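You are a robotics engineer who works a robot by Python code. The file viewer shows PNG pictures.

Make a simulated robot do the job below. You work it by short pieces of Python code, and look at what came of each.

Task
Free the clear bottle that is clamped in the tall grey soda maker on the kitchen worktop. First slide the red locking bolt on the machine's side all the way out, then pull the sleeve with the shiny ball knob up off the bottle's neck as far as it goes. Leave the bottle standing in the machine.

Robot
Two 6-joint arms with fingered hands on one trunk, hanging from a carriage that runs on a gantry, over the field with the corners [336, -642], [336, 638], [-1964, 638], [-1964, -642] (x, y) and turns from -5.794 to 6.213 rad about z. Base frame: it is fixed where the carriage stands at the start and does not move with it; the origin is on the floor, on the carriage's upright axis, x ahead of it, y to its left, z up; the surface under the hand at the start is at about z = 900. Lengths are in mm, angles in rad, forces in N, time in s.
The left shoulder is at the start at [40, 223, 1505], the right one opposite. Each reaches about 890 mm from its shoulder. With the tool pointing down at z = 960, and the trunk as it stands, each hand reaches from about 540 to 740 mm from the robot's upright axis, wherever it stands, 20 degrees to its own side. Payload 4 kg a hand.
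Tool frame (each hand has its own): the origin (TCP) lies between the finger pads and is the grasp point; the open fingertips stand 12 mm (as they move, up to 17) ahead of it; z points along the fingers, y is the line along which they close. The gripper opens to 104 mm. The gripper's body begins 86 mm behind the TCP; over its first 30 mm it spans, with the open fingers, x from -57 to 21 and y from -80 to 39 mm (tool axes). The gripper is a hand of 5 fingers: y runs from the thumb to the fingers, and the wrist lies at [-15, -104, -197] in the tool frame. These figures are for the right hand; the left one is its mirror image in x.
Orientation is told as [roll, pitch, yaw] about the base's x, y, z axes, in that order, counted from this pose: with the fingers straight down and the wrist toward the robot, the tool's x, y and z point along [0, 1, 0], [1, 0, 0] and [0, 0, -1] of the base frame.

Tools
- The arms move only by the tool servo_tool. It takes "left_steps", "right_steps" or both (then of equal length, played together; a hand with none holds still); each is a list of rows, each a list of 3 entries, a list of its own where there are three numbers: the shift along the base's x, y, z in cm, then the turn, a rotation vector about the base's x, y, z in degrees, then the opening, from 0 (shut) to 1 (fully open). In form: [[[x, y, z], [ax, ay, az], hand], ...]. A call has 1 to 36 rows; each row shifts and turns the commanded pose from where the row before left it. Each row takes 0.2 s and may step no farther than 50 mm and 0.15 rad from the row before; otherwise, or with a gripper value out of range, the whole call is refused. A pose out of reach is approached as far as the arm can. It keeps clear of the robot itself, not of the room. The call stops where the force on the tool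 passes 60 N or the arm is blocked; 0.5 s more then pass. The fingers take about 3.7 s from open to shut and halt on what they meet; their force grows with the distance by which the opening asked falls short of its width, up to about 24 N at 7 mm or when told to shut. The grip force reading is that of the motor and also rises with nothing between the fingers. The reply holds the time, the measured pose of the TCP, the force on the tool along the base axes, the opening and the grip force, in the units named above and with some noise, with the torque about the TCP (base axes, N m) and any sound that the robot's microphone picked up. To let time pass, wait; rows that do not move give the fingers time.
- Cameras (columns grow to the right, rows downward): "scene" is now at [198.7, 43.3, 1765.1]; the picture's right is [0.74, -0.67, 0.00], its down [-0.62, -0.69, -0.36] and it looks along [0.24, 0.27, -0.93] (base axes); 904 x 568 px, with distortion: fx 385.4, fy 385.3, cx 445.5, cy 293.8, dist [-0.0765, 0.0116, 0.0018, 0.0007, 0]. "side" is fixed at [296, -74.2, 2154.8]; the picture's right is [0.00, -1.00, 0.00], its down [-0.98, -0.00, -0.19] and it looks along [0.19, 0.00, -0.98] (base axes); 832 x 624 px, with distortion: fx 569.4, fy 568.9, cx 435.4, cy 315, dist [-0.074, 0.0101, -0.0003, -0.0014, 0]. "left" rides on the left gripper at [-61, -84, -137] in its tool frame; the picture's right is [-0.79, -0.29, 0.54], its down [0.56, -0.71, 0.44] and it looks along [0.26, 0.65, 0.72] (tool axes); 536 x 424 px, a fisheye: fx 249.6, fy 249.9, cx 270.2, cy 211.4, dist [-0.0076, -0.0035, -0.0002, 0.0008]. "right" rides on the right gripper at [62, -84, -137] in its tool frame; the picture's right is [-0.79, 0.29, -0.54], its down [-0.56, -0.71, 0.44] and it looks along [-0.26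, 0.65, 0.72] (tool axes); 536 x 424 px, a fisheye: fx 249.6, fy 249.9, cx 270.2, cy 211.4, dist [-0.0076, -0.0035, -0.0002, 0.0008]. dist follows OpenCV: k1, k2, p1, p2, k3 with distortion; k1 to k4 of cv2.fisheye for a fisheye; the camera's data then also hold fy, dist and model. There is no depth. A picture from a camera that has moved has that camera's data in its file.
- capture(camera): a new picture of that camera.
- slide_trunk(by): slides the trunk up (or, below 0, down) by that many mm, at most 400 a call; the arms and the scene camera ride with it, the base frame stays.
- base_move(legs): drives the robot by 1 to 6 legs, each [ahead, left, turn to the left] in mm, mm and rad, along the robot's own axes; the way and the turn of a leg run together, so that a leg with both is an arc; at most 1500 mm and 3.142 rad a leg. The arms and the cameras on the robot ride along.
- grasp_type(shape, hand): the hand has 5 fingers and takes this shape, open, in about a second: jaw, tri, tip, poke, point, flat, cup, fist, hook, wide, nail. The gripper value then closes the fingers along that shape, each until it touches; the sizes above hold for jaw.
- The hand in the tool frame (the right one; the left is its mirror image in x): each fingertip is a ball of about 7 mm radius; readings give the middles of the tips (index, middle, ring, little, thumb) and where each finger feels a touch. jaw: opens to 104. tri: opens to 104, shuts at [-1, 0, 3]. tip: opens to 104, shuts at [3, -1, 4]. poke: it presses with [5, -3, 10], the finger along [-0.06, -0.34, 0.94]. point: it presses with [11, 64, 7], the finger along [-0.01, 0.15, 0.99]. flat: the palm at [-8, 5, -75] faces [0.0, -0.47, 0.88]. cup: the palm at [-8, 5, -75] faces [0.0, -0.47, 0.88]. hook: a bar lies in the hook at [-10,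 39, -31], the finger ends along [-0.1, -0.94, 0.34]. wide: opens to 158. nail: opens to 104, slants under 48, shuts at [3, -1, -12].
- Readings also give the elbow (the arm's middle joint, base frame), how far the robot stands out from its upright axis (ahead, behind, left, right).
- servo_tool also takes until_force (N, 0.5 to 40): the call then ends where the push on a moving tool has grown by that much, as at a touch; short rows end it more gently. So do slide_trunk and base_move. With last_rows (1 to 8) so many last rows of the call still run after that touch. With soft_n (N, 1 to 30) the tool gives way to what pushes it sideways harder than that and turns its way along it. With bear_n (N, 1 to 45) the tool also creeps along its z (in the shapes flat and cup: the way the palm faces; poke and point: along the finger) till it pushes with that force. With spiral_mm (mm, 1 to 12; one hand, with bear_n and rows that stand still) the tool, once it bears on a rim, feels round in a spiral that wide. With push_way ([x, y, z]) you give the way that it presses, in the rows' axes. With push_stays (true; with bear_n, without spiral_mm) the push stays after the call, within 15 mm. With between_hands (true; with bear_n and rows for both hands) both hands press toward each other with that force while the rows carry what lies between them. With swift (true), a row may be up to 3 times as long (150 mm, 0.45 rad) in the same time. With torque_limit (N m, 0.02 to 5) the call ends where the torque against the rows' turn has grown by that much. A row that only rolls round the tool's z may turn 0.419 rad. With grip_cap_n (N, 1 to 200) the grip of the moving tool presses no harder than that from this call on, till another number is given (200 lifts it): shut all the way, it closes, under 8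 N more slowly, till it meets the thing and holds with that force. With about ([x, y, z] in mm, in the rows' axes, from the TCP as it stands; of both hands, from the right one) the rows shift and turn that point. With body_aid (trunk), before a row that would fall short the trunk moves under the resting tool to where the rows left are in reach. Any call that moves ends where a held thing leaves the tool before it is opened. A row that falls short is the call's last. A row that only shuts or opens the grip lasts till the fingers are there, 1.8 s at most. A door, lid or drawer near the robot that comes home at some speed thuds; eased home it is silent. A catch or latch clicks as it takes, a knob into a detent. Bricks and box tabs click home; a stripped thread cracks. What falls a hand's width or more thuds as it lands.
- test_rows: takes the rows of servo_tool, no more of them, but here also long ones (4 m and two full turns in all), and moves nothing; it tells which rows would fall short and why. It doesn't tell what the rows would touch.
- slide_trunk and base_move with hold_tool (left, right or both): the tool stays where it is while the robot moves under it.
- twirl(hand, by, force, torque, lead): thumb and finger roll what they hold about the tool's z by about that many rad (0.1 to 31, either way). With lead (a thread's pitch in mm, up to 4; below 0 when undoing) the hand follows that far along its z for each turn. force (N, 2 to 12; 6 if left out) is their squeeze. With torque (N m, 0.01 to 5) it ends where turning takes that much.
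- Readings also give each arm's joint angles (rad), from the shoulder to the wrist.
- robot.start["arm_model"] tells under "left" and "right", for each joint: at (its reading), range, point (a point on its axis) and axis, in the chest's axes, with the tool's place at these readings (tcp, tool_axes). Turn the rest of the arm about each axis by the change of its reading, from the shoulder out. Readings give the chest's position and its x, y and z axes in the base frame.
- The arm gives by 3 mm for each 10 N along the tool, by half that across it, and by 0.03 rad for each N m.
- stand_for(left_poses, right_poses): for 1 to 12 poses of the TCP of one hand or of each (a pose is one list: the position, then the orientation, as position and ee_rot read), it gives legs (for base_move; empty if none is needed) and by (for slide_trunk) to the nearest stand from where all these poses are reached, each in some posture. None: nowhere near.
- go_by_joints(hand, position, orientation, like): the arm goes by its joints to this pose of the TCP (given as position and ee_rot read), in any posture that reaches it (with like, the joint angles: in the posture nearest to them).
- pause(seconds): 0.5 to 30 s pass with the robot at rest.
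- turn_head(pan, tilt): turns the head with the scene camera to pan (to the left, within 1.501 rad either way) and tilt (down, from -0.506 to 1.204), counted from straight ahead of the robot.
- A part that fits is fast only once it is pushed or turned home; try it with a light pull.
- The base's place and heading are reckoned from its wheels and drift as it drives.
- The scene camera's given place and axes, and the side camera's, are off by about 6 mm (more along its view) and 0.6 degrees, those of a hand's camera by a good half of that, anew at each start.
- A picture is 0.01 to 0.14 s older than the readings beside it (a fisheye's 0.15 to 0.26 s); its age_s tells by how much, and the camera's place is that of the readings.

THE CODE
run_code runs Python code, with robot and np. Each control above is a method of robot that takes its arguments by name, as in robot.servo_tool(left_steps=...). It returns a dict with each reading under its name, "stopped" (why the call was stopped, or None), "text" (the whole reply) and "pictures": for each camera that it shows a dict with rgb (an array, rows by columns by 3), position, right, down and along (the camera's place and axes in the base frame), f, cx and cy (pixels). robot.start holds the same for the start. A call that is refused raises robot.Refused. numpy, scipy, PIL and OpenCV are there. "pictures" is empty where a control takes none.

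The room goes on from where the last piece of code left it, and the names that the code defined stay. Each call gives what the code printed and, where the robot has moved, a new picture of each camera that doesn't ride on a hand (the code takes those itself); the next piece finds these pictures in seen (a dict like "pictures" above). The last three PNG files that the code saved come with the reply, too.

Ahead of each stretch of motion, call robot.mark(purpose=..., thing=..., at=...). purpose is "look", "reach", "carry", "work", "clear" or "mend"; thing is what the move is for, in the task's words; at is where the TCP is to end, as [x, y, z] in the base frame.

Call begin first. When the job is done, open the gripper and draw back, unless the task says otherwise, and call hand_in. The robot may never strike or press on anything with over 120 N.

Request:
begin()

```text
The code runs in /workdir/runs/start0.
time_s: 0.0
left_position: [306.3, 329.5, 980.8]
left_ee_rot: [0.001, 0.0, -0.001]
left_force: [-0.2, 0.8, -0.1]
left_moment: [0.05, 0.01, 0.0]
left_opening: 103.6
left_grasp_force: 0.1
left_shape: jaw
left_fingertips: [[-10.7, 58.0, 3.2], [9.6, 58.9, 4.0], [31.2, 58.6, -0.2], [54.7, 54.2, -19.2], [-0.1, -58.7, 2.0]]
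left_joint angles: [-0.574, 0.295, 0.0, 2.124, 0.129, -0.895, 0.197]
left_elbow: [-114.0, 323.3, 1214.5]
right_position: [592.3, -424.5, 1426.6]
right_ee_rot: [0.001, 0.0, 0.0]
right_force: [0.5, 0.1, -0.1]
right_moment: [-0.01, -0.02, -0.03]
right_opening: 103.6
right_grasp_force: 0.1
right_shape: jaw
right_fingertips: [[11.7, 57.9, 2.5], [-10.5, 59.3, 4.1], [-31.6, 59.4, 0.4], [-54.5, 55.4, -18.2], [0.2, -59.5, 2.1]]
right_joint angles: [0.995, 0.461, 0.0, 1.66, 0.478, -2.0, 0.044]
right_elbow: [315.2, -373.8, 1365.3]
trunk travel left (down, up): [-758.0, 42.0]
robot x, y, heading: [2.5, 4.6, 0.001]
stands out: [668.0, 180.0, 392.0, 487.0]
chest position: [0.6, 1.1, 1505.1]
chest axes: [[1.0, 0.0, 0.0], [0.0, 1.0, 0.0], [0.0, 0.0, 1.0]]
head pan, tilt: [0.841, 1.201]
at 0 s; pictures: scene, side
```

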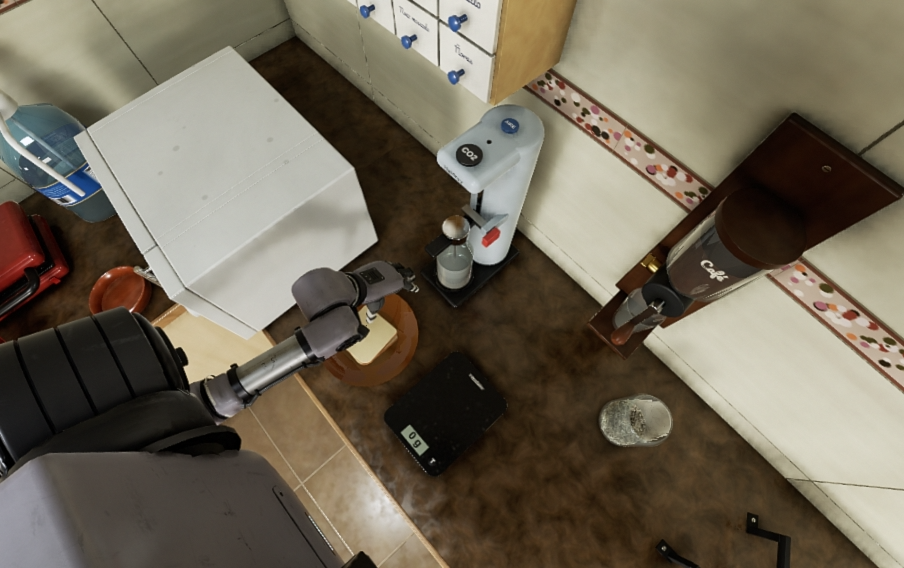

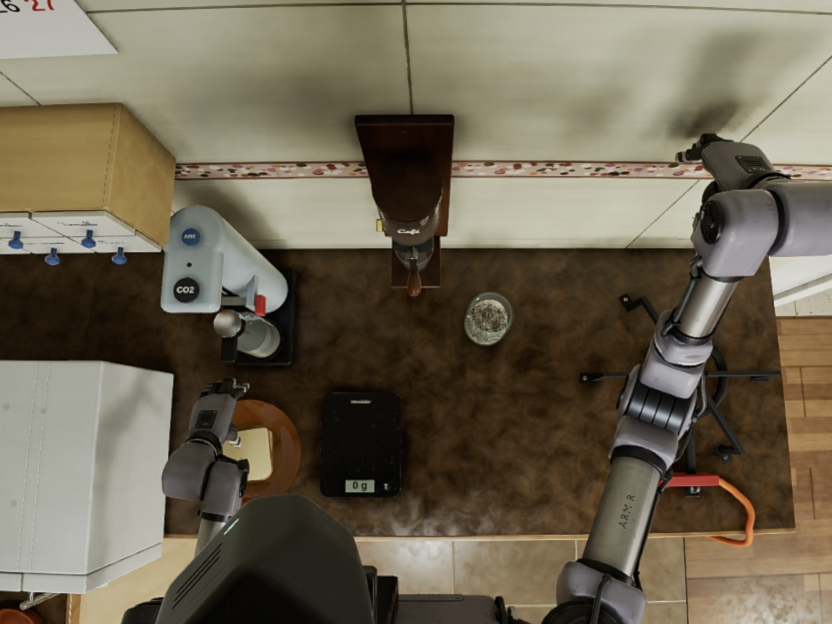

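```python
from PIL import Image
import cv2, json
print(robot.start.keys())
print(json.dumps(robot.start["arm_model"], default=str)[:3000])
P={}
for c in ["scene","side","left","right"]:
    r=robot.capture(camera=c)
    P[c]=r["pictures"][c]
    print(c,{k:v for k,v in P[c].items() if k!='rgb'})
def crop(p,box,s,name):
    im=Image.fromarray(p['rgb']).crop(box)
    im=im.resize((int(im.width*s),int(im.height*s)),Image.LANCZOS); im.save(name)
crop(P['scene'],(400,90,570,320),5,'a.png')
crop(P['side'],(150,190,320,400),5,'b.png')
crop(P['left'],(0,0,536,424),2,'c.png')
```

```text
dict_keys(['stopped', 'text', 'time_s', 'left_position', 'left_ee_rot', 'left_force', 'left_moment', 'left_opening', 'left_grasp_force', 'left_shape', 'left_fingertips', 'left_joint angles', 'left_elbow', 'right_position', 'right_ee_rot', 'right_force', 'right_moment', 'right_opening', 'right_grasp_force', 'right_shape', 'right_fingertips', 'right_joint angles', 'right_elbow', 'trunk travel left (down, up)', 'robot x, y, heading', 'stands out', 'chest position', 'chest axes', 'head pan, tilt', 'pictures', 'arm_model'])
{"left": {"at": [-0.57352, 0.29444, 0.0, 2.12441, 0.12846, -0.89448, 0.19687], "range": [[-1.15192, 2.96706], [-0.40143, 2.56563], [0.0, 0.0], [0.03491, 2.51327], [-2.86234, 2.86234], [-2.00713, 2.00713], [-3.00197, 3.00197]], "point": [[40.0, 152.4, 0.0], [40.0, 223.0, 0.0], [-13.6, 253.0, -83.0], [-113.3, 322.9, -293.0], [-15.7, 315.3, -326.2], [201.5, 344.6, -327.0], [234.6, 344.6, -370.9]], "axis": [[0.0, -1.0, 0.0], [0.84, 0.0, -0.5427], [0.0, 0.0, 0.0], [-0.1575, -0.9569, -0.2438], [-0.9875, 0.1526, 0.039], [-0.1562, -0.9807, -0.1177], [-0.6023, 0.0002, 0.7983]], "slides": [false, false, false, false, false, false, false], "tcp": [306.1, 329.5, -524.2], "tool_axes": [[0.0001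, 1.0, -0.0001], [1.0, -0.0001, 0.0006], [0.0006, -0.0001, -1.0]]}, "right": {"at": [0.99536, 0.46077, 0.0, 1.65998, 0.47735, -1.99997, 0.04363], "range": [[-1.15192, 2.96706], [-0.40143, 2.56563], [0.0, 0.0], [0.03491, 2.51327], [-2.86234, 2.86234], [-2.00713, 2.00713], [-3.00197, 3.00197]], "point": [[40.0, -152.3, 0.0], [40.0, -223.0, 0.0], [117.6, -268.9, -50.3], [315.1, -376.0, -142.3], [386.1, -385.5, -67.9], [488.1, -439.7, 118.4], [521.2, -439.7, 74.5]], "axis": [[0.0, -1.0, 0.0], [-0.5442, 0.0, -0.839], [0.0, 0.0, 0.0], [-0.3731, -0.8957, 0.242], [0.475, 0.0396, 0.8791], [0.0348, -0.999, 0.0262], [0.6019, 0.0, -0.7986]], "slides": [false, false, false, false, false, false, false], "tcp": [592.5, -424.7, -78.8], "tool_axes": [[0.0, 1.0, 0.0], [1.0, 0.0, 0.0], [0.0, 0.0, -1.0]]}}
scene {'position': array([ 198.7,   43.3, 1765.1]), 'right': array([ 0.745 , -0.6671,  0.    ]), 'down': array([-0.6218, -0.6943, -0.3624]), 'along': array([ 0.2417,  0.2699, -0.932 ]), 'f': 385.4, 'cx': 445.5, 'cy': 293.8, 'fy': 385.3, 'dist': array([-0.0765,  0.0116,  0.0018,  0.0007,  0.    ]), 'model': 'radial', 'age_s': 0.103}
side {'position': array([ 296. ,  -74.2, 2154.8]), 'right': array([ 0.0035, -1.    ,  0.    ]), 'down': array([-0.9821, -0.0035, -0.1883]), 'along': array([ 1.883e-01,  7.000e-04, -9.821e-01]), 'f': 569.4, 'cx': 435.4, 'cy': 315.0, 'fy': 568.9, 'dist': array([-0.074 ,  0.0101, -0.0003, -0.0014,  0.    ]), 'model': 'radial', 'age_s': 0.094}
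left {'position': array([ 220.6,  266.5, 1120.2]), 'right': array([-0.2881, -0.7891, -0.5425]), 'down': array([-0.7064,  0.5576, -0.4359]), 'along': array([ 0.6465,  0.2577, -0.7181]), 'f': 249.6, 'cx': 270.2, 'cy': 211.4, 'fy': 249.9, 'dist': array([-0.0076, -0.0035, -0.0002,  0.0008]), 'model': 'fisheye', 'age_s': 0.199}
right {'position': array([ 508.3, -364.3, 1562.3]), 'right': array([ 0.2877, -0.7897,  0.5419]), 'down': array([-0.7047, -0.5577, -0.4385]), 'along': array([ 0.6485, -0.2558, -0.717 ]), 'f': 249.6, 'cx': 270.2, 'cy': 211.4, 'fy': 249.9, 'dist': array([-0.0076, -0.0035, -0.0002,  0.0008]), 'model': 'fisheye', 'age_s': 0.219}
at 0 s; pictures: a.png, b.png, c.png
```

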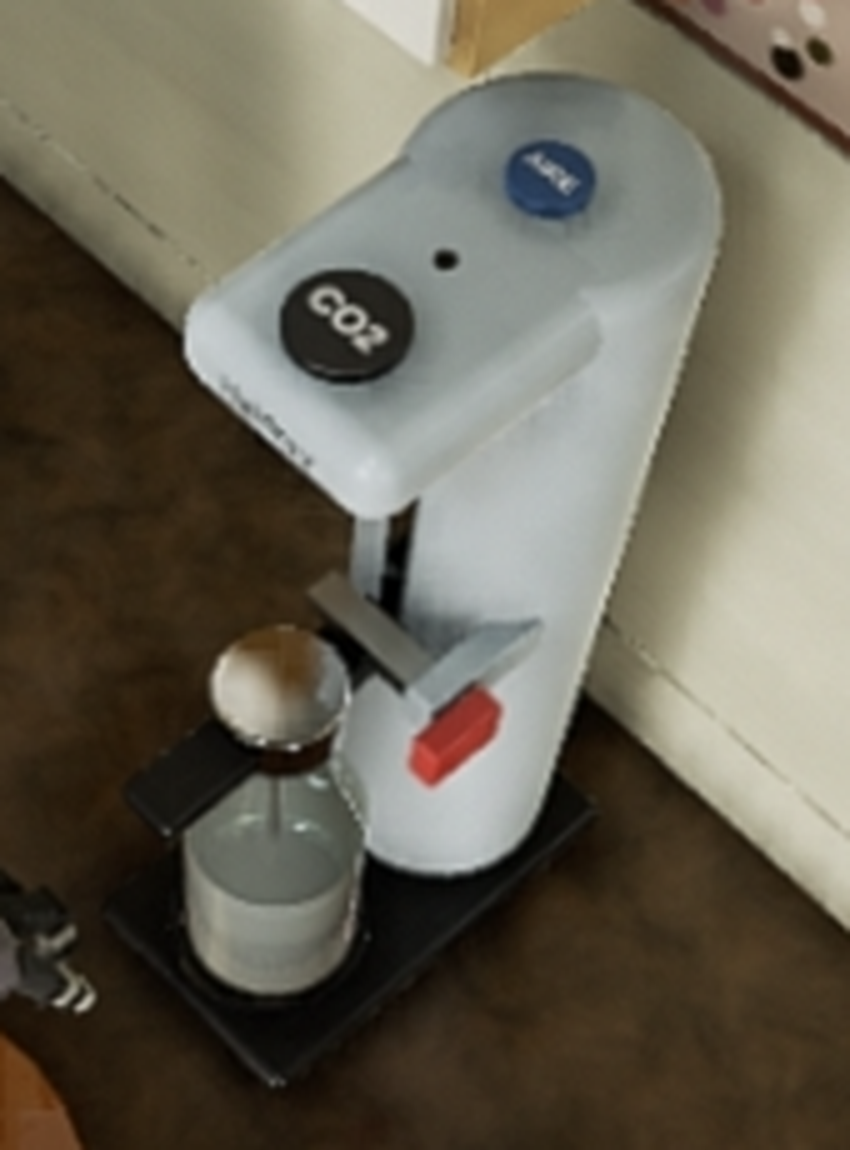

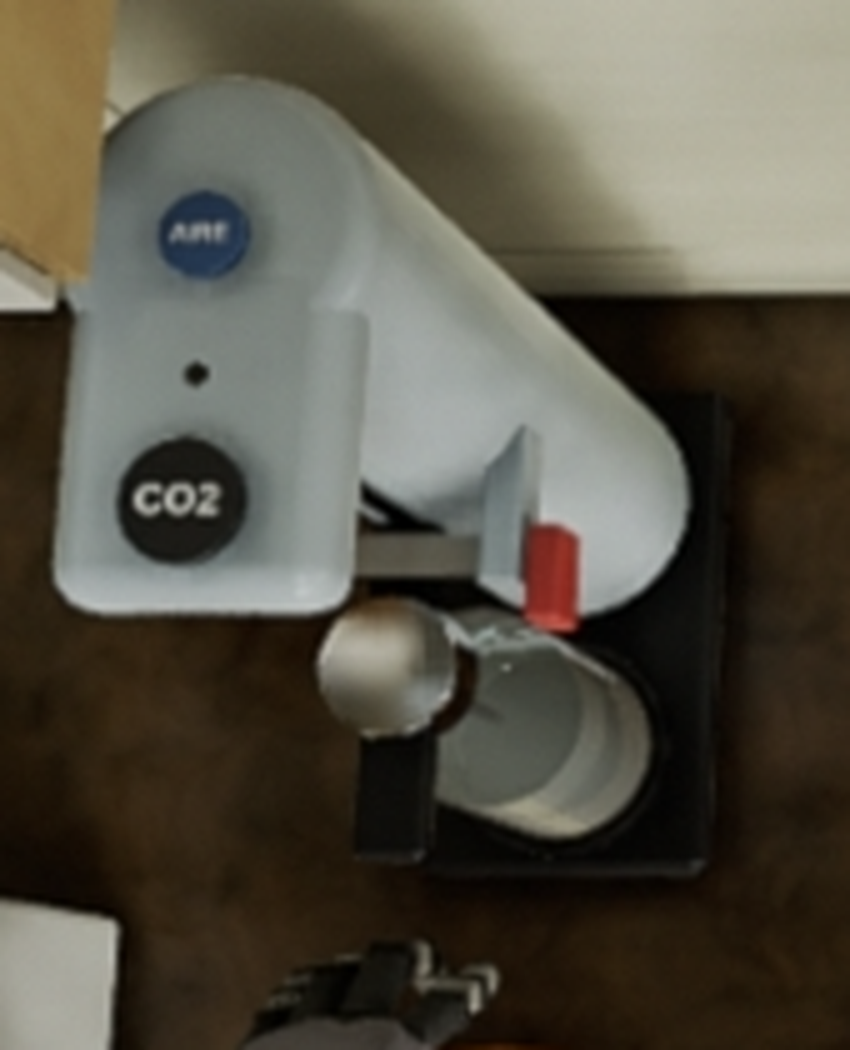

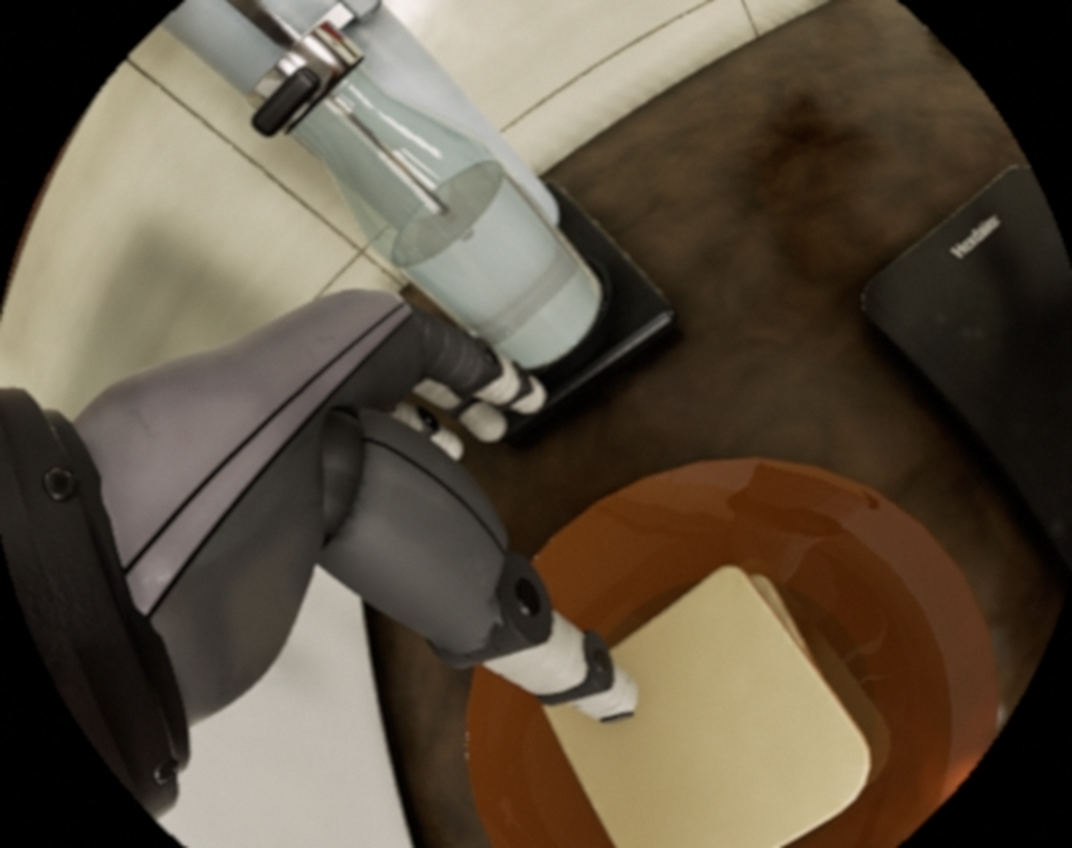

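```python
def ray(p,u,v):
    K=np.array([[p['f'],0,p['cx']],[0,p.get('fy',p['f']),p['cy']],[0,0,1.]])
    pt=np.array([[[u,v]]],float)
    if p['model']=='fisheye': q=cv2.fisheye.undistortPoints(pt,K,np.array(p['dist'],float))[0,0]
    else: q=cv2.undistortPointsIter(pt,K,np.array(p['dist'],float),None,None,(3,100,1e-9))[0,0]
    d=q[0]*p['right']+q[1]*p['down']+p['along']
    return np.array(p['position'],float),d/np.linalg.norm(d)
def proj(p,X):
    X=np.atleast_2d(np.array(X,float))-p['position']
    c=np.stack([X@p['right'],X@p['down'],X@p['along']],1)
    K=np.array([[p['f'],0,p['cx']],[0,p.get('fy',p['f']),p['cy']],[0,0,1.]])
    if p['model']=='fisheye':
        r=np.hypot(c[:,0],c[:,1]); th=np.arctan2(r,c[:,2]); k=p['dist']
        td=th*(1+k[0]*th**2+k[1]*th**4+k[2]*th**6+k[3]*th**8)
        return np.stack([K[0,0]*td*c[:,0]/r+K[0,2],K[1,1]*td*c[:,1]/r+K[1,2]],1)
    return cv2.projectPoints(c,np.zeros(3),np.zeros(3),K,np.array(p['dist'],float))[0][:,0]
def tri(*obs):
    A=np.zeros((3,3));b=np.zeros(3);R=[]
    for p,u,v in obs:
        o,d=ray(p,u,v);M=np.eye(3)-np.outer(d,d);A+=M;b+=M@o;R.append((o,M))
    X=np.linalg.solve(A,b)
    return X.round(1),[round(float(np.linalg.norm(M@(X-o))),1) for o,M in R]
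def onz(p,u,v,z):
    o,d=ray(p,u,v);return (o+d*(z-o[2])/d[2]).round(1)
sc=lambda u,v:(P['scene'],400+u/5-.5,90+v/5-.5)
sd=lambda u,v:(P['side'],150+u/5-.5,190+v/5-.5)
lf=lambda u,v:(P['left'],u/2-.5,v/2-.5)
print('ball',tri(sc(280,688),sd(387,667)))
print('CO2',tri(sc(347,322),sd(180,498)))
print('aire',tri(sc(551,176),sd(202,233)))
print('hole',tri(sc(445,260),sd(196,373)))
print('red',tri(sc(457,736),sd(552,577)))
print('red top front outer',tri(sc(434,757),sd(556,623)))
print('red top back outer',tri(sc(501,706),sd(558,524)))
print('base front right',tri(sc(276,1075),sd(705,862),lf(670,315)))
print('base back right',tri(sc(597,812),sd(722,397)))
print('tab front right',tri(sc(167,830),sd(422,858)))
print('tab front left',tri(sc(126,792),sd(358,856)))
print('tab front mid',tri(sc(146,812),sd(391,858),lf(282,100)))
print('bracket front in',tri(sc(405,692),sd(480,580)))
print('bracket back',tri(sc(540,622),sd(527,426)))
print('head front right',tri(sc(375,470),sd(312,582)))
crop(P['scene'],(425,195,520,275),10,'a.png')
crop(P['side'],(205,265,290,370),10,'b.png')
crop(P['left'],(70,0,230,110),6,'c.png')
```

```text
ball (array([ 480.8,  324.9, 1101.2]), [3.2, 3.2])
CO2 (array([ 498.3,  319.9, 1301.9]), [3.8, 3.8])
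aire (array([ 583.9,  318.3, 1306.2]), [3.3, 3.3])
hole (array([ 539.7,  319.5, 1299.2]), [3.7, 3.7])
red (array([ 515.4,  261.5, 1106.1]), [2.6, 2.6])
red top front outer (array([ 494.3,  254.3, 1122.9]), [3.3, 3.3])
red top back outer (array([ 534.6,  258. , 1112.4]), [2.1, 2.1])
base front right (array([423. , 248.7, 909.5]), [8.9, 6.4, 4.4])
base back right (array([651.2, 260.2, 871.1]), [1.7, 1.7])
tab front right (array([ 409.2,  310.7, 1091.1]), [3.8, 3.8])
tab front left (array([ 410.3,  337.5, 1084.4]), [3.4, 3.4])
tab front mid (array([ 402. ,  308.5, 1124.3]), [5.9, 4.6, 1.8])
bracket front in (array([ 513.9,  289.1, 1106.4]), [2.7, 2.7])
bracket back (array([ 572.2,  272.9, 1114.5]), [3.3, 3.3])
head front right (array([ 475. ,  281.8, 1286.9]), [3.8, 3.8])
at 0 s; pictures: a.png, b.png, c.png
```

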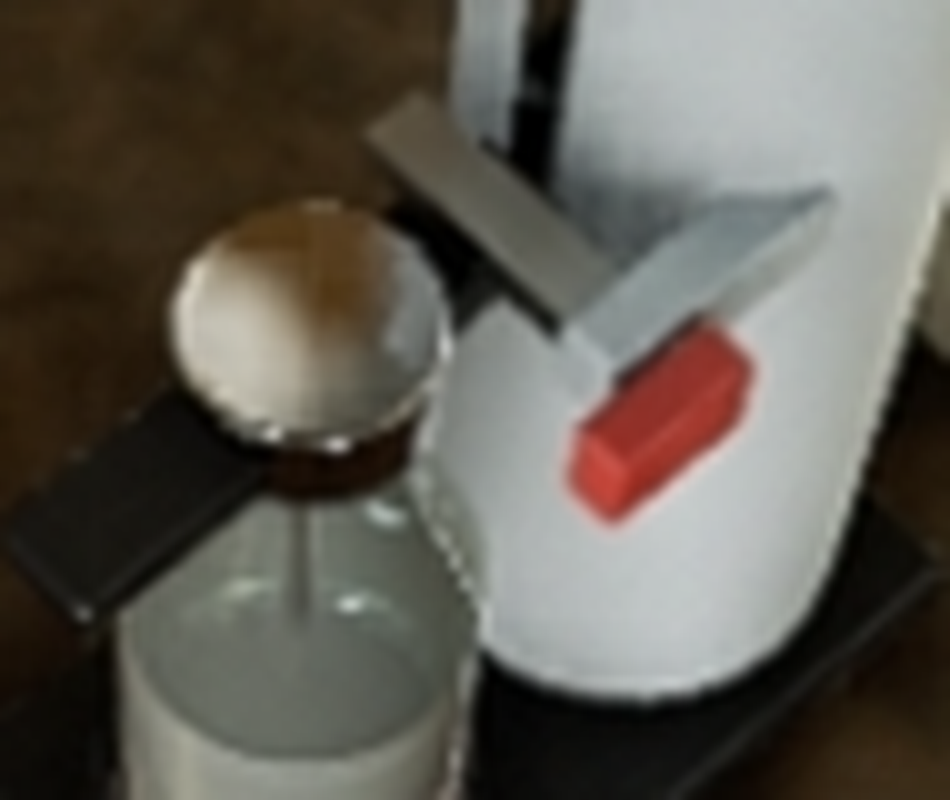

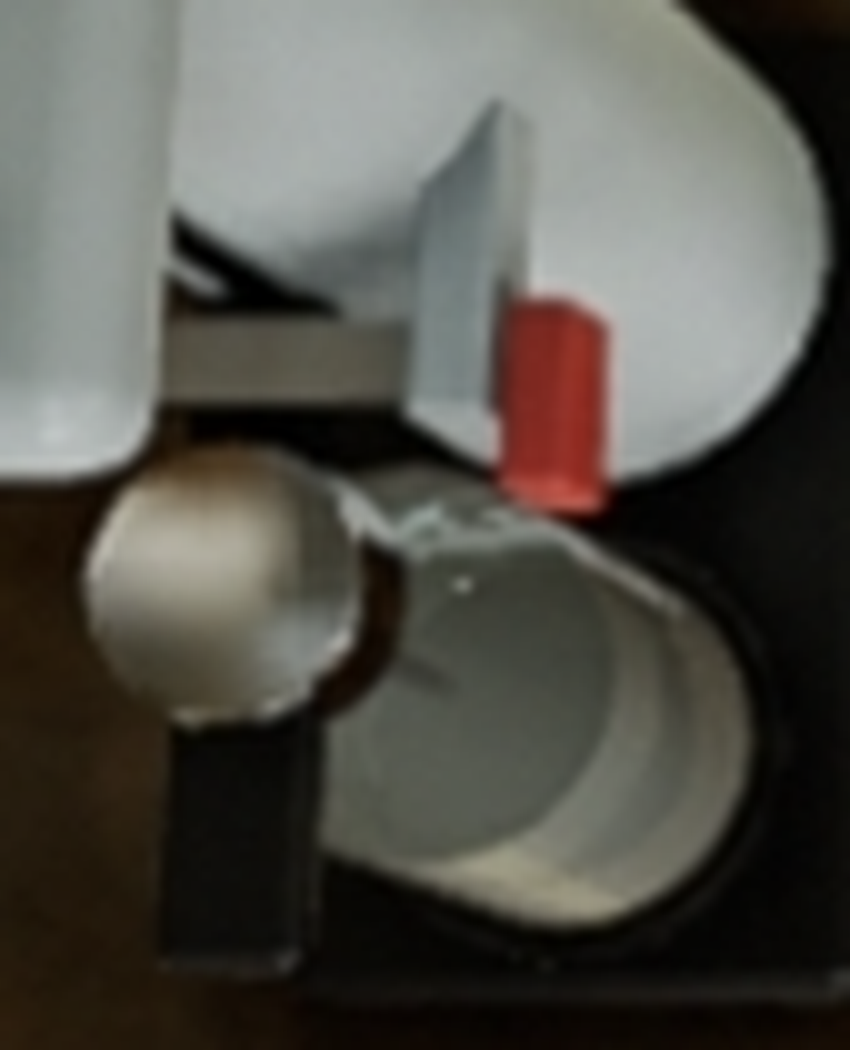

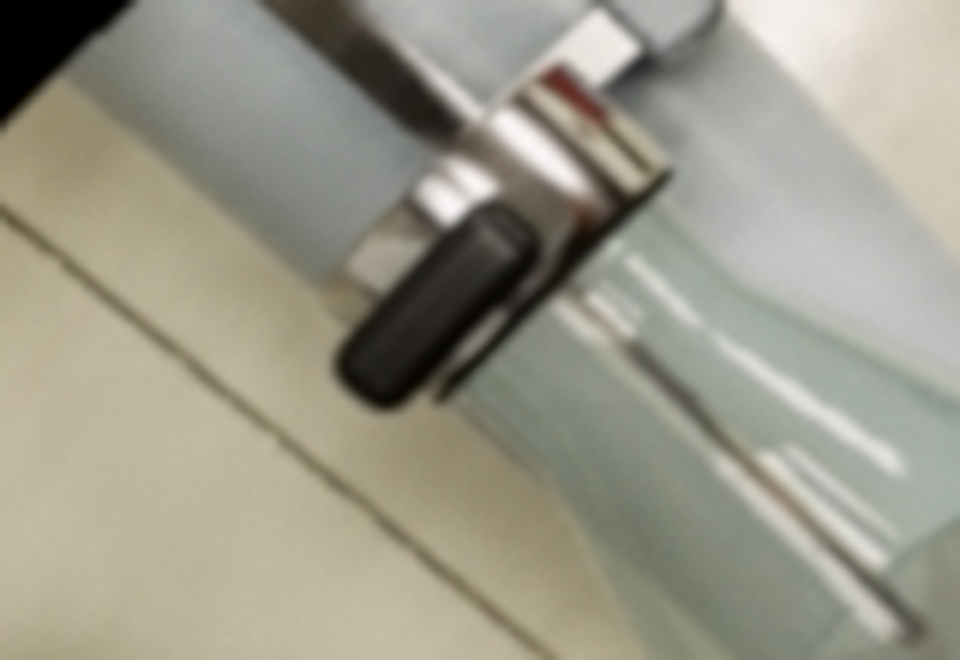

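```python
def rect(p,target,f=900,W=1000,H=1000,up=(0,0,1)):
    a=np.array(target,float)-p['position'];a/=np.linalg.norm(a)
    r=np.cross(a,up);r/=np.linalg.norm(r);d=np.cross(a,r)
    uu,vv=np.meshgrid(np.arange(W),np.arange(H))
    D=((uu-W/2)/f)[...,None]*r+((vv-H/2)/f)[...,None]*d+a
    uv=proj(p,p['position']+D.reshape(-1,3)*100).reshape(H,W,2).astype(np.float32)
    im=cv2.remap(p['rgb'],uv[...,0],uv[...,1],cv2.INTER_CUBIC)
    return dict(rgb=im,position=p['position'],right=r,down=d,along=a,f=f,fy=f,cx=W/2,cy=H/2,dist=np.zeros(5),model='radial')
def avgcap(c,n=6):
    L=[robot.capture(camera=c)["pictures"][c] for i in range(n)]
    p=dict(L[0]);p['rgb']=np.mean([l['rgb'].astype(float) for l in L],0).round().astype(np.uint8)
    for k in ['position','right','down','along']: p[k]=np.mean([l[k] for l in L],0)
    return p
P0={c:avgcap(c) for c in ['scene','side','left','right']}
print({k:v for k,v in P0['left'].items() if k!='rgb'})
RL=rect(P0['left'],(480,320,1040),f=800);Image.fromarray(RL['rgb']).save('a.png')
RS=rect(P0['scene'],(500,300,1120),f=3000);Image.fromarray(RS['rgb']).save('b.png')
RD=rect(P0['side'],(500,300,1120),f=4300);Image.fromarray(RD['rgb']).save('c.png')
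```

```text
{'position': array([ 220.6,  266.5, 1120.2]), 'right': array([-0.2881, -0.7891, -0.5425]), 'down': array([-0.7064,  0.5576, -0.4359]), 'along': array([ 0.6465,  0.2577, -0.7181]), 'f': 249.6, 'cx': 270.2, 'cy': 211.4, 'fy': 249.9, 'dist': array([-0.0076, -0.0035, -0.0002,  0.0008]), 'model': 'fisheye', 'age_s': 0.199}
at 0 s; pictures: a.png, b.png, c.png
```

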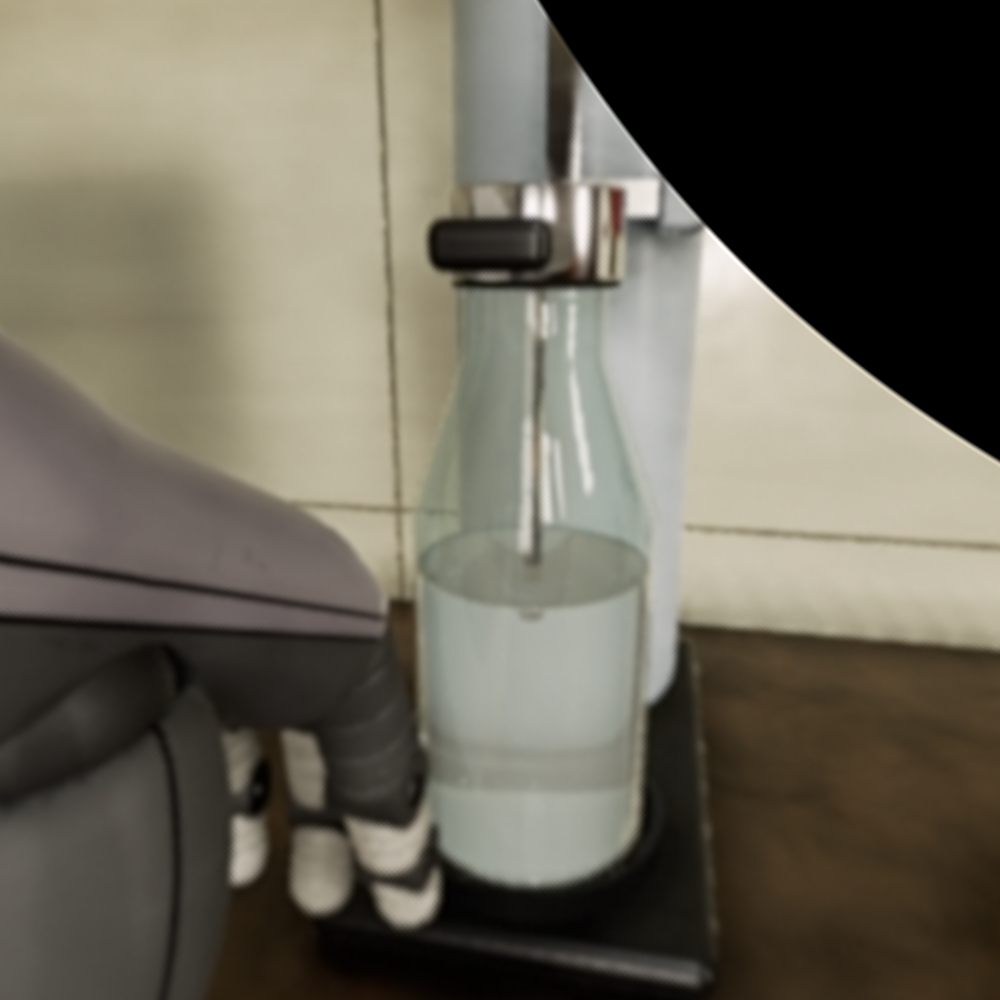

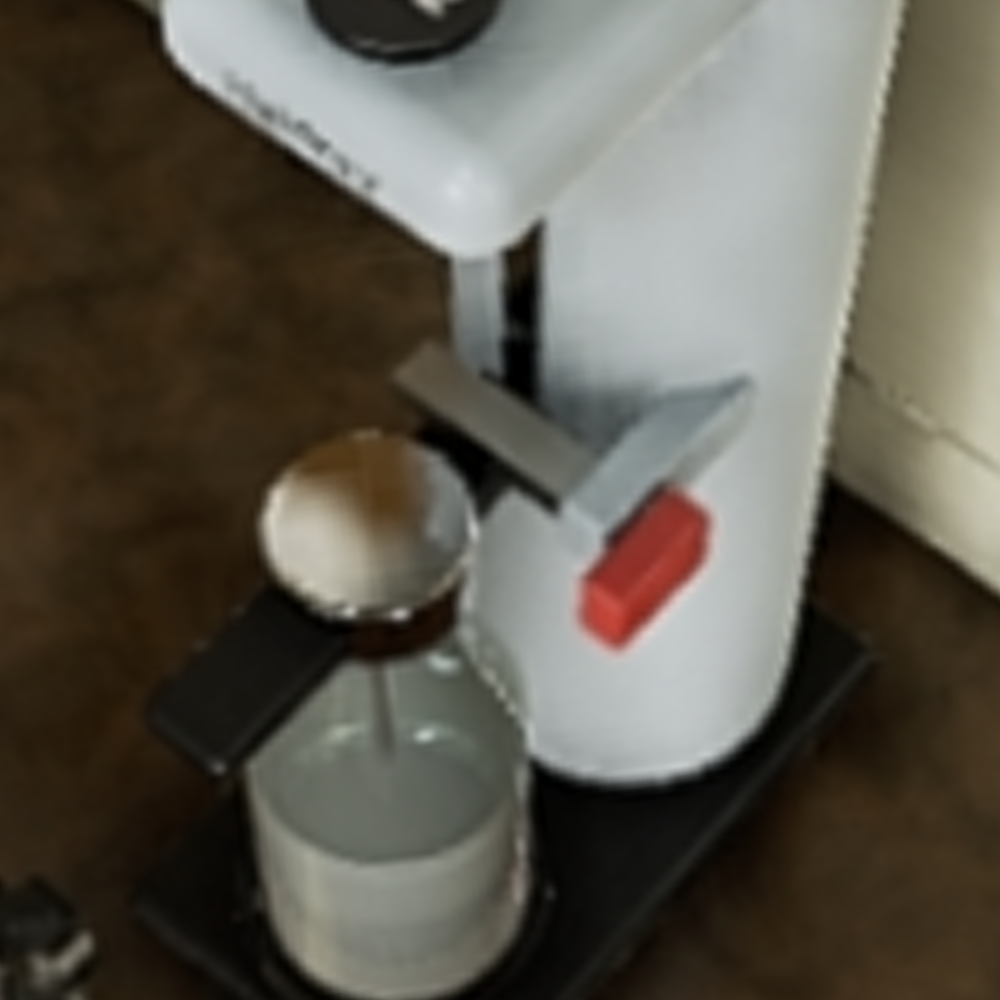

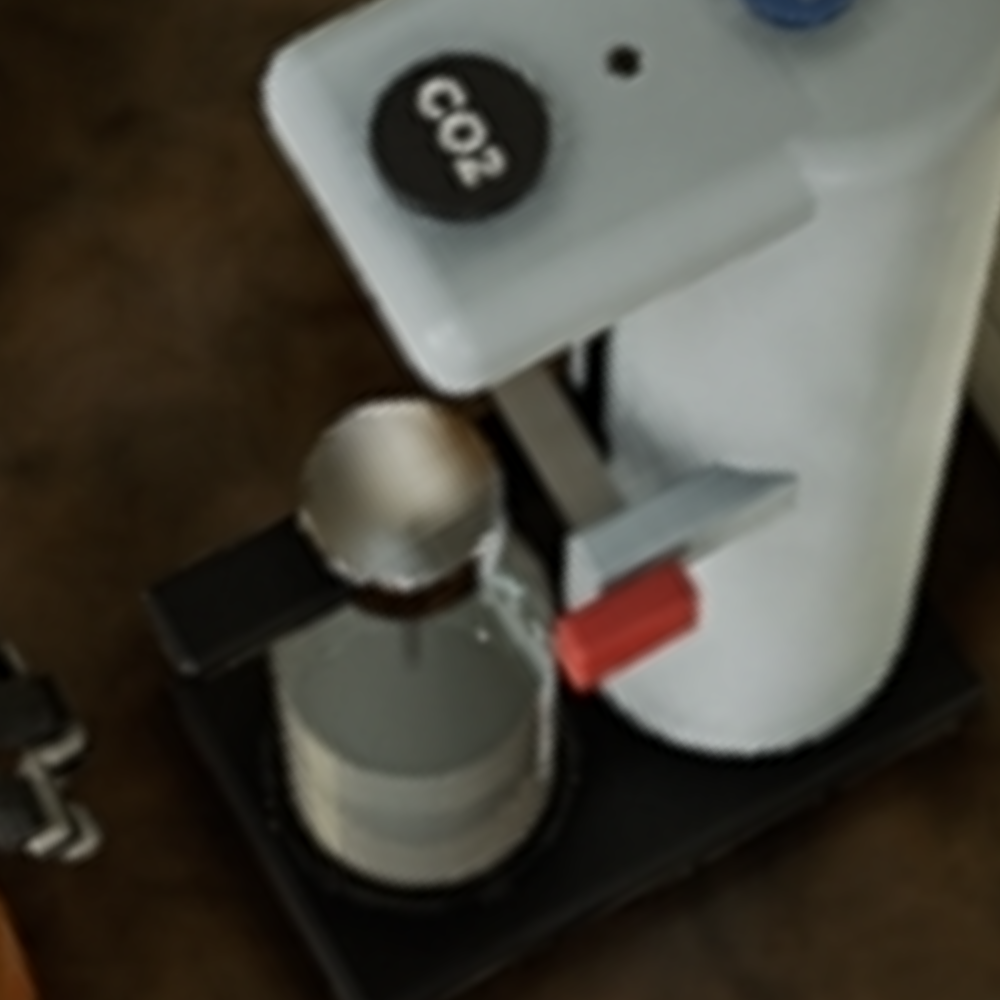

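```python
from scipy.spatial.transform import Rotation as Rot
R0=np.array([[0,1,0],[1,0,0],[0,0,-1.]]).T
def toolR(e): return Rot.from_euler('xyz',e).as_matrix()@R0
def tips(r,h): return np.array(r[h+'_position'])+np.array(r[h+'_fingertips'])@toolR(r[h+'_ee_rot']).T
def draw(p,X,name,col=(0,255,0),rad=3):
    im=p['rgb'].copy()
    for u,v in proj(p,X):
        if abs(u)<1e4 and abs(v)<1e4: cv2.circle(im,(int(round(u)),int(round(v))),rad,col,-1)
    Image.fromarray(im).save(name)
T=tips(robot.start,'left');print(T)
A1=rect(P0['scene'],(360,320,990),f=3000);A2=rect(P0['side'],(360,320,990),f=4300)
draw(A1,T,'a.png');draw(A2,T,'b.png');draw(RL,T,'c.png')
print('sleeve top',tri((RS,369,523),(RD,400,495),(RL,540,184)),tri((RS,369,523),(RL,540,184)),tri((RD,400,495),(RL,540,184)))
print('tab fl',tri((RS,148,713),(RL,432,222)),tri((RD,146,596),(RL,432,222)))
print('tab fr',tri((RS,217,768),(RL,538,222)),tri((RD,186,667),(RL,538,222)))
```

```text
[[ 364.28927421  318.74521071  977.5893016 ]
 [ 365.20957454  339.04509041  976.809602  ]
 [ 364.93117048  360.64116881  981.03119989]
 [ 360.55465366  384.12654532 1000.05469039]
 [ 247.59993135  329.46070009  978.799901  ]]
sleeve top (array([ 469.7,  307.9, 1140.7]), [6.3, 4.9, 2.0]) (array([ 464.4,  308. , 1141.6]), [3.1, 3.1]) (array([ 474. ,  306.2, 1141.2]), [0.4, 0.4])
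tab fl (array([ 396.6,  319.8, 1128.3]), [2.1, 2.1]) (array([ 405.8,  318.9, 1127.5]), [1.6, 1.6])
tab fr (array([ 396.5,  296.9, 1128.2]), [2.4, 2.4]) (array([ 406.3,  295.7, 1127.6]), [0.5, 0.5])
at 0 s; pictures: a.png, b.png, c.png
```

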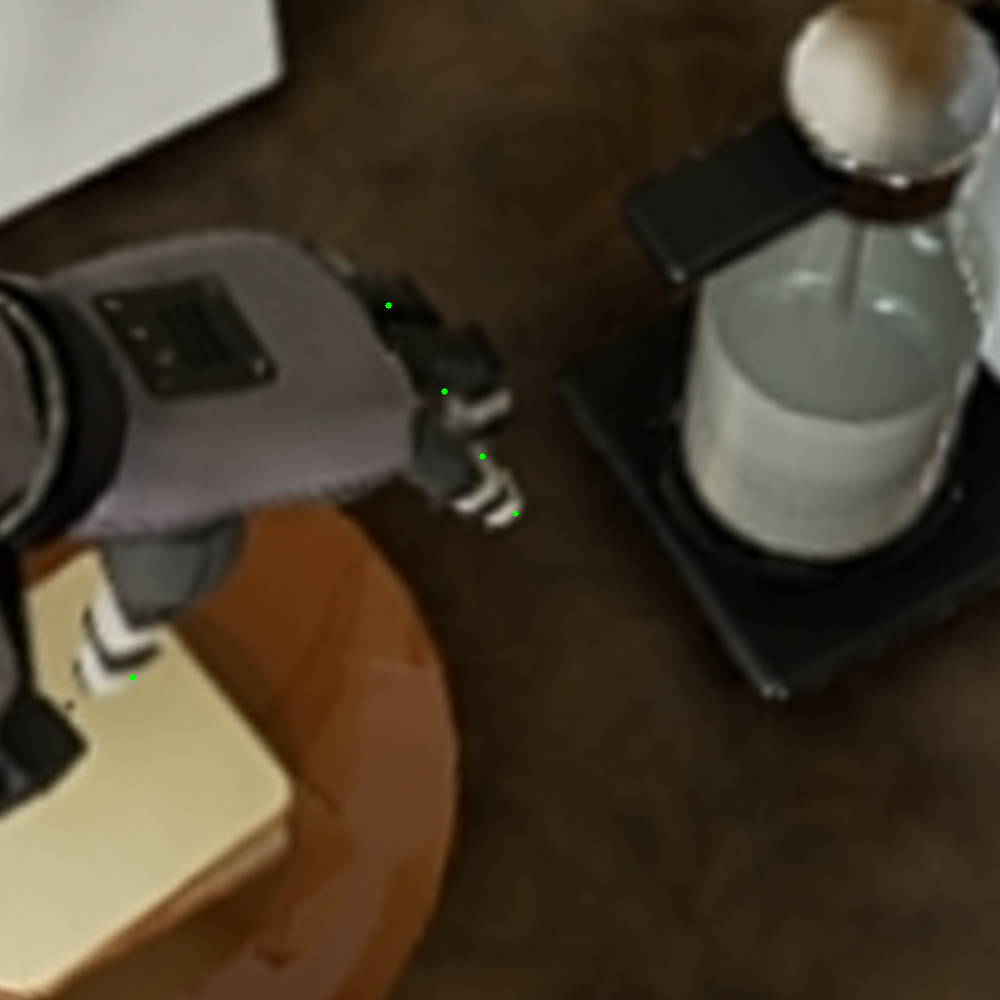

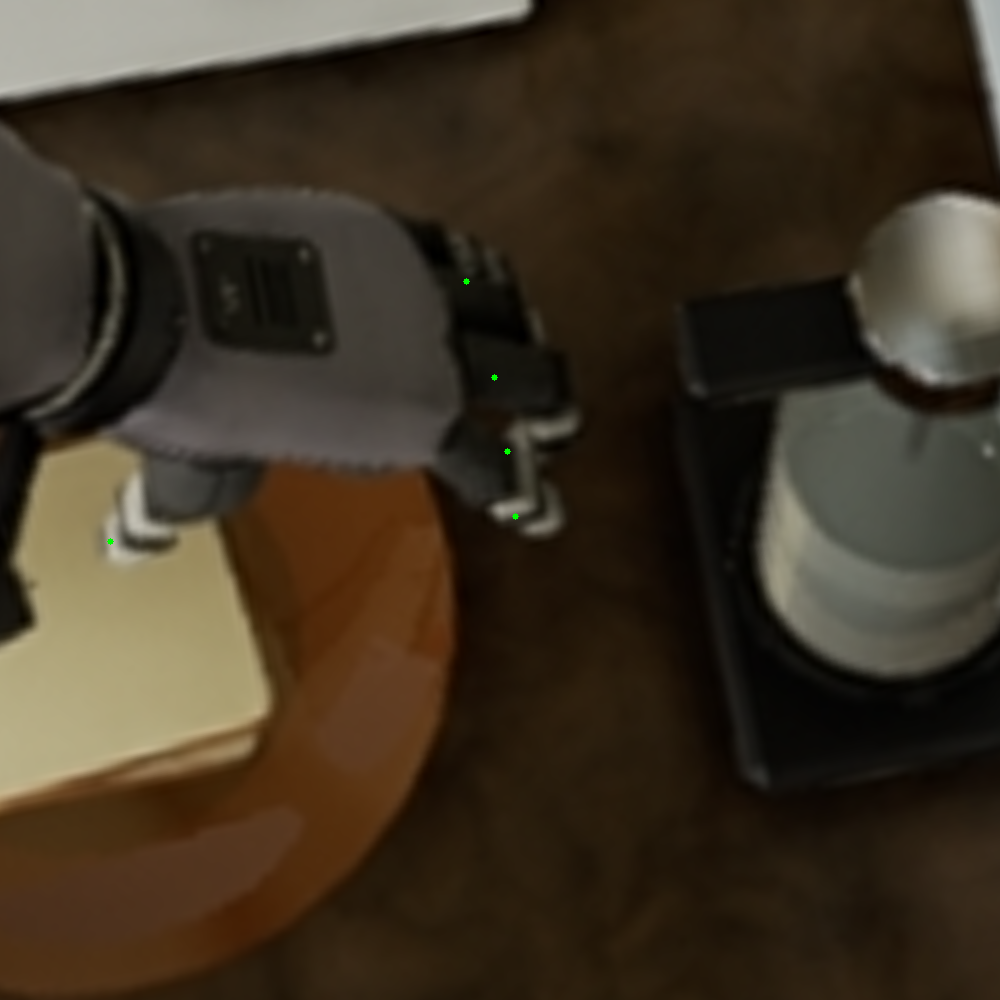

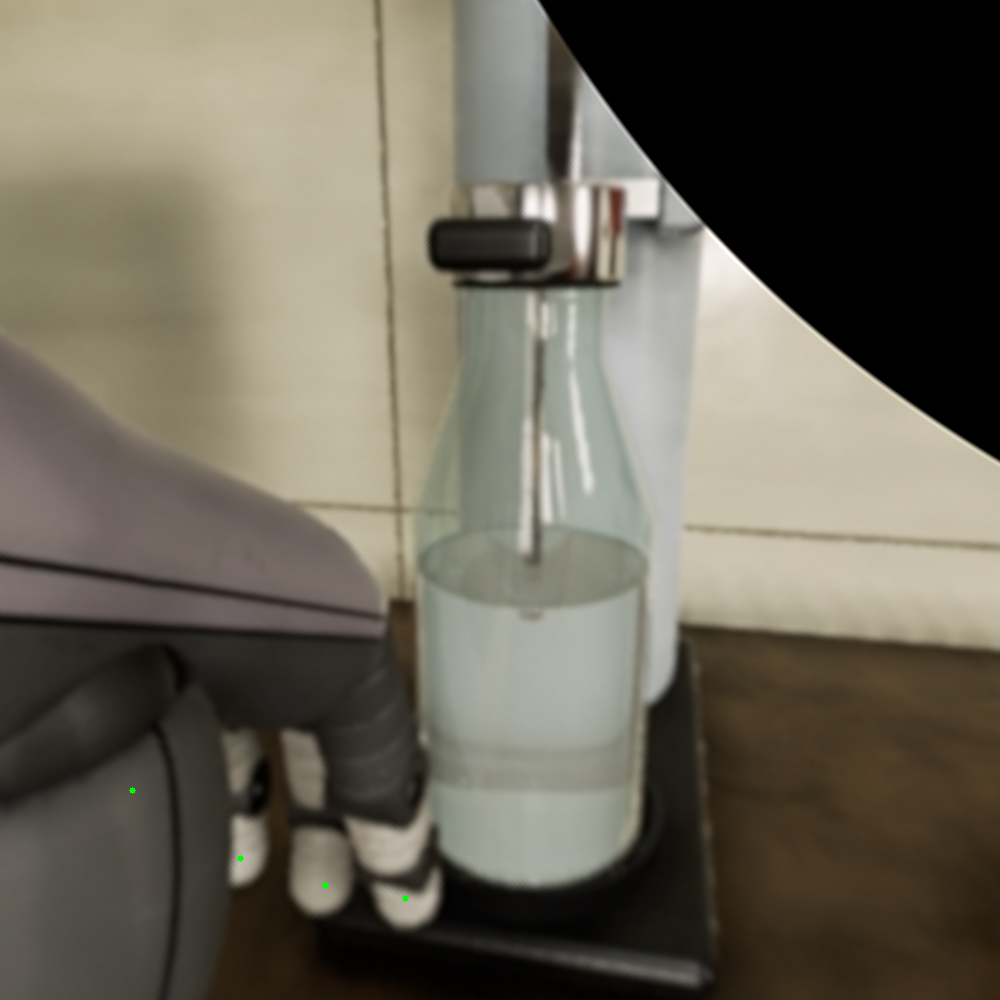

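```python
def corr(p,pairs):
    a=[ray(q,u,v)[1] for q,u,v,X in pairs]; b=[(np.array(X)-p['position'])/np.linalg.norm(np.array(X)-p['position']) for q,u,v,X in pairs]
    w=np.mean([np.cross(x,y) for x,y in zip(a,b)],0)
    return Rot.from_rotvec(w)
def app(p,R):
    q=dict(p)
    for k in ['right','down','along']: q[k]=R.apply(p[k])
    return q
S=(469.5,307,1141)
Cs=corr(P0['scene'],[(RS,369,523,S)]);Cd=corr(P0['side'],[(RD,400,495,S)])
print(Cs.as_rotvec(degrees=True),Cd.as_rotvec(degrees=True))
RS2=app(RS,Cs);RD2=app(RD,Cd)
def onx(p,u,v,x):
    o,d=ray(p,u,v);return (o+d*(x-o[0])/d[0]).round(1)
def ony(p,u,v,y):
    o,d=ray(p,u,v);return (o+d*(y-o[1])/d[1]).round(1)
print('bar top/bot',onx(RL,658,180,505),onx(RL,658,218,505),'bracket bot',onx(RL,662,232,502),onx(RL,702,230,502))
print('sleeve',onx(RL,453,186,466),onx(RL,627,186,473),onx(RL,540,283,445))
print('tab',onx(RL,430,220,402),onx(RL,540,270,402))
print('tube end',onx(RL,531,614,470))
for z in (1143,1148):
    print(z)
    print(' bar end',onz(RS2,393,378,z),onz(RS2,432,341,z),'bar root',onz(RS2,558,497,z),onz(RD2,573,530,z),onz(RD2,622,505,z))
    print(' bracket',onz(RS2,560,498,z),onz(RS2,600,528,z),onz(RS2,750,380,z),onz(RD2,568,535,z),onz(RD2,598,575,z),onz(RD2,793,477,z))
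    print(' red top',[onz(RS2,*q,z) for q in [(583,578),(620,605),(708,512),(672,486)]],[onz(RD2,*q,z) for q in [(553,622),(575,658),(697,597),(678,562)]])
B1=rect(app(P0['scene'],Cs),(510,255,1140),f=8000);B2=rect(app(P0['side'],Cd),(510,255,1140),f=12000)
Image.fromarray(B1['rgb']).save('a.png');Image.fromarray(B2['rgb']).save('b.png');crop(P0['right'],(0,0,536,424),2,'c.png')
```

```text
[-0.31013982 -0.33163766 -0.2746975 ] [0.05656819 0.22307546 0.09355982]
bar top/bot [ 505.   272.6 1144.5] [ 505.   271.9 1132.8] bracket bot [ 502.   270.3 1128.3] [ 502.   257.6 1128.8]
sleeve [ 466.   331.3 1140.5] [ 473.   280.7 1140.2] [ 445.   301.6 1113.6]
tab [ 402.   319.8 1128.2] [ 402.   294.9 1117.6]
tube end [ 470.   307.  1002.7]
1143
 bar end [ 504.2  329.6 1143. ] [ 519.   329.5 1143. ] bar root [ 504.  276. 1143.] [ 503.2  276.8 1143. ] [ 517.4  276.8 1143. ]
 bracket [ 504.1  275.5 1143. ] [ 503.8  262.7 1143. ] [ 561.6  261.4 1143. ] [ 501.4  276.2 1143. ] [ 502.8  263.  1143. ] [ 559.4  262.7 1143. ]
 red top [array([ 490.3,  256.9, 1143. ]), array([ 490.3,  245.5, 1143. ]), array([ 524.4,  245.5, 1143. ]), array([ 524.5,  256.8, 1143. ])] [array([ 486.7,  257.3, 1143. ]), array([ 486.9,  246.2, 1143. ]), array([ 521.8,  245.9, 1143. ]), array([ 522.3,  256.4, 1143. ])]
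1148
 bar end [ 501.8  327.3 1148. ] [ 516.4  327.2 1148. ] bar root [ 501.6  274.1 1148. ] [ 502.2  275.  1148. ] [ 516.3  275.1 1148. ]
 bracket [ 501.7  273.6 1148. ] [ 501.4  260.9 1148. ] [ 558.7  259.6 1148. ] [ 500.4  274.4 1148. ] [ 501.8  261.4 1148. ] [ 558.1  261.  1148. ]
 red top [array([ 488. ,  255.2, 1148. ]), array([ 488. ,  243.9, 1148. ]), array([ 521.8,  243.9, 1148. ]), array([ 521.9,  255.1, 1148. ])] [array([ 485.8,  255.7, 1148. ]), array([ 486. ,  244.7, 1148. ]), array([ 520.7,  244.3, 1148. ]), array([ 521.2,  254.8, 1148. ])]
at 0 s; pictures: a.png, b.png, c.png
```

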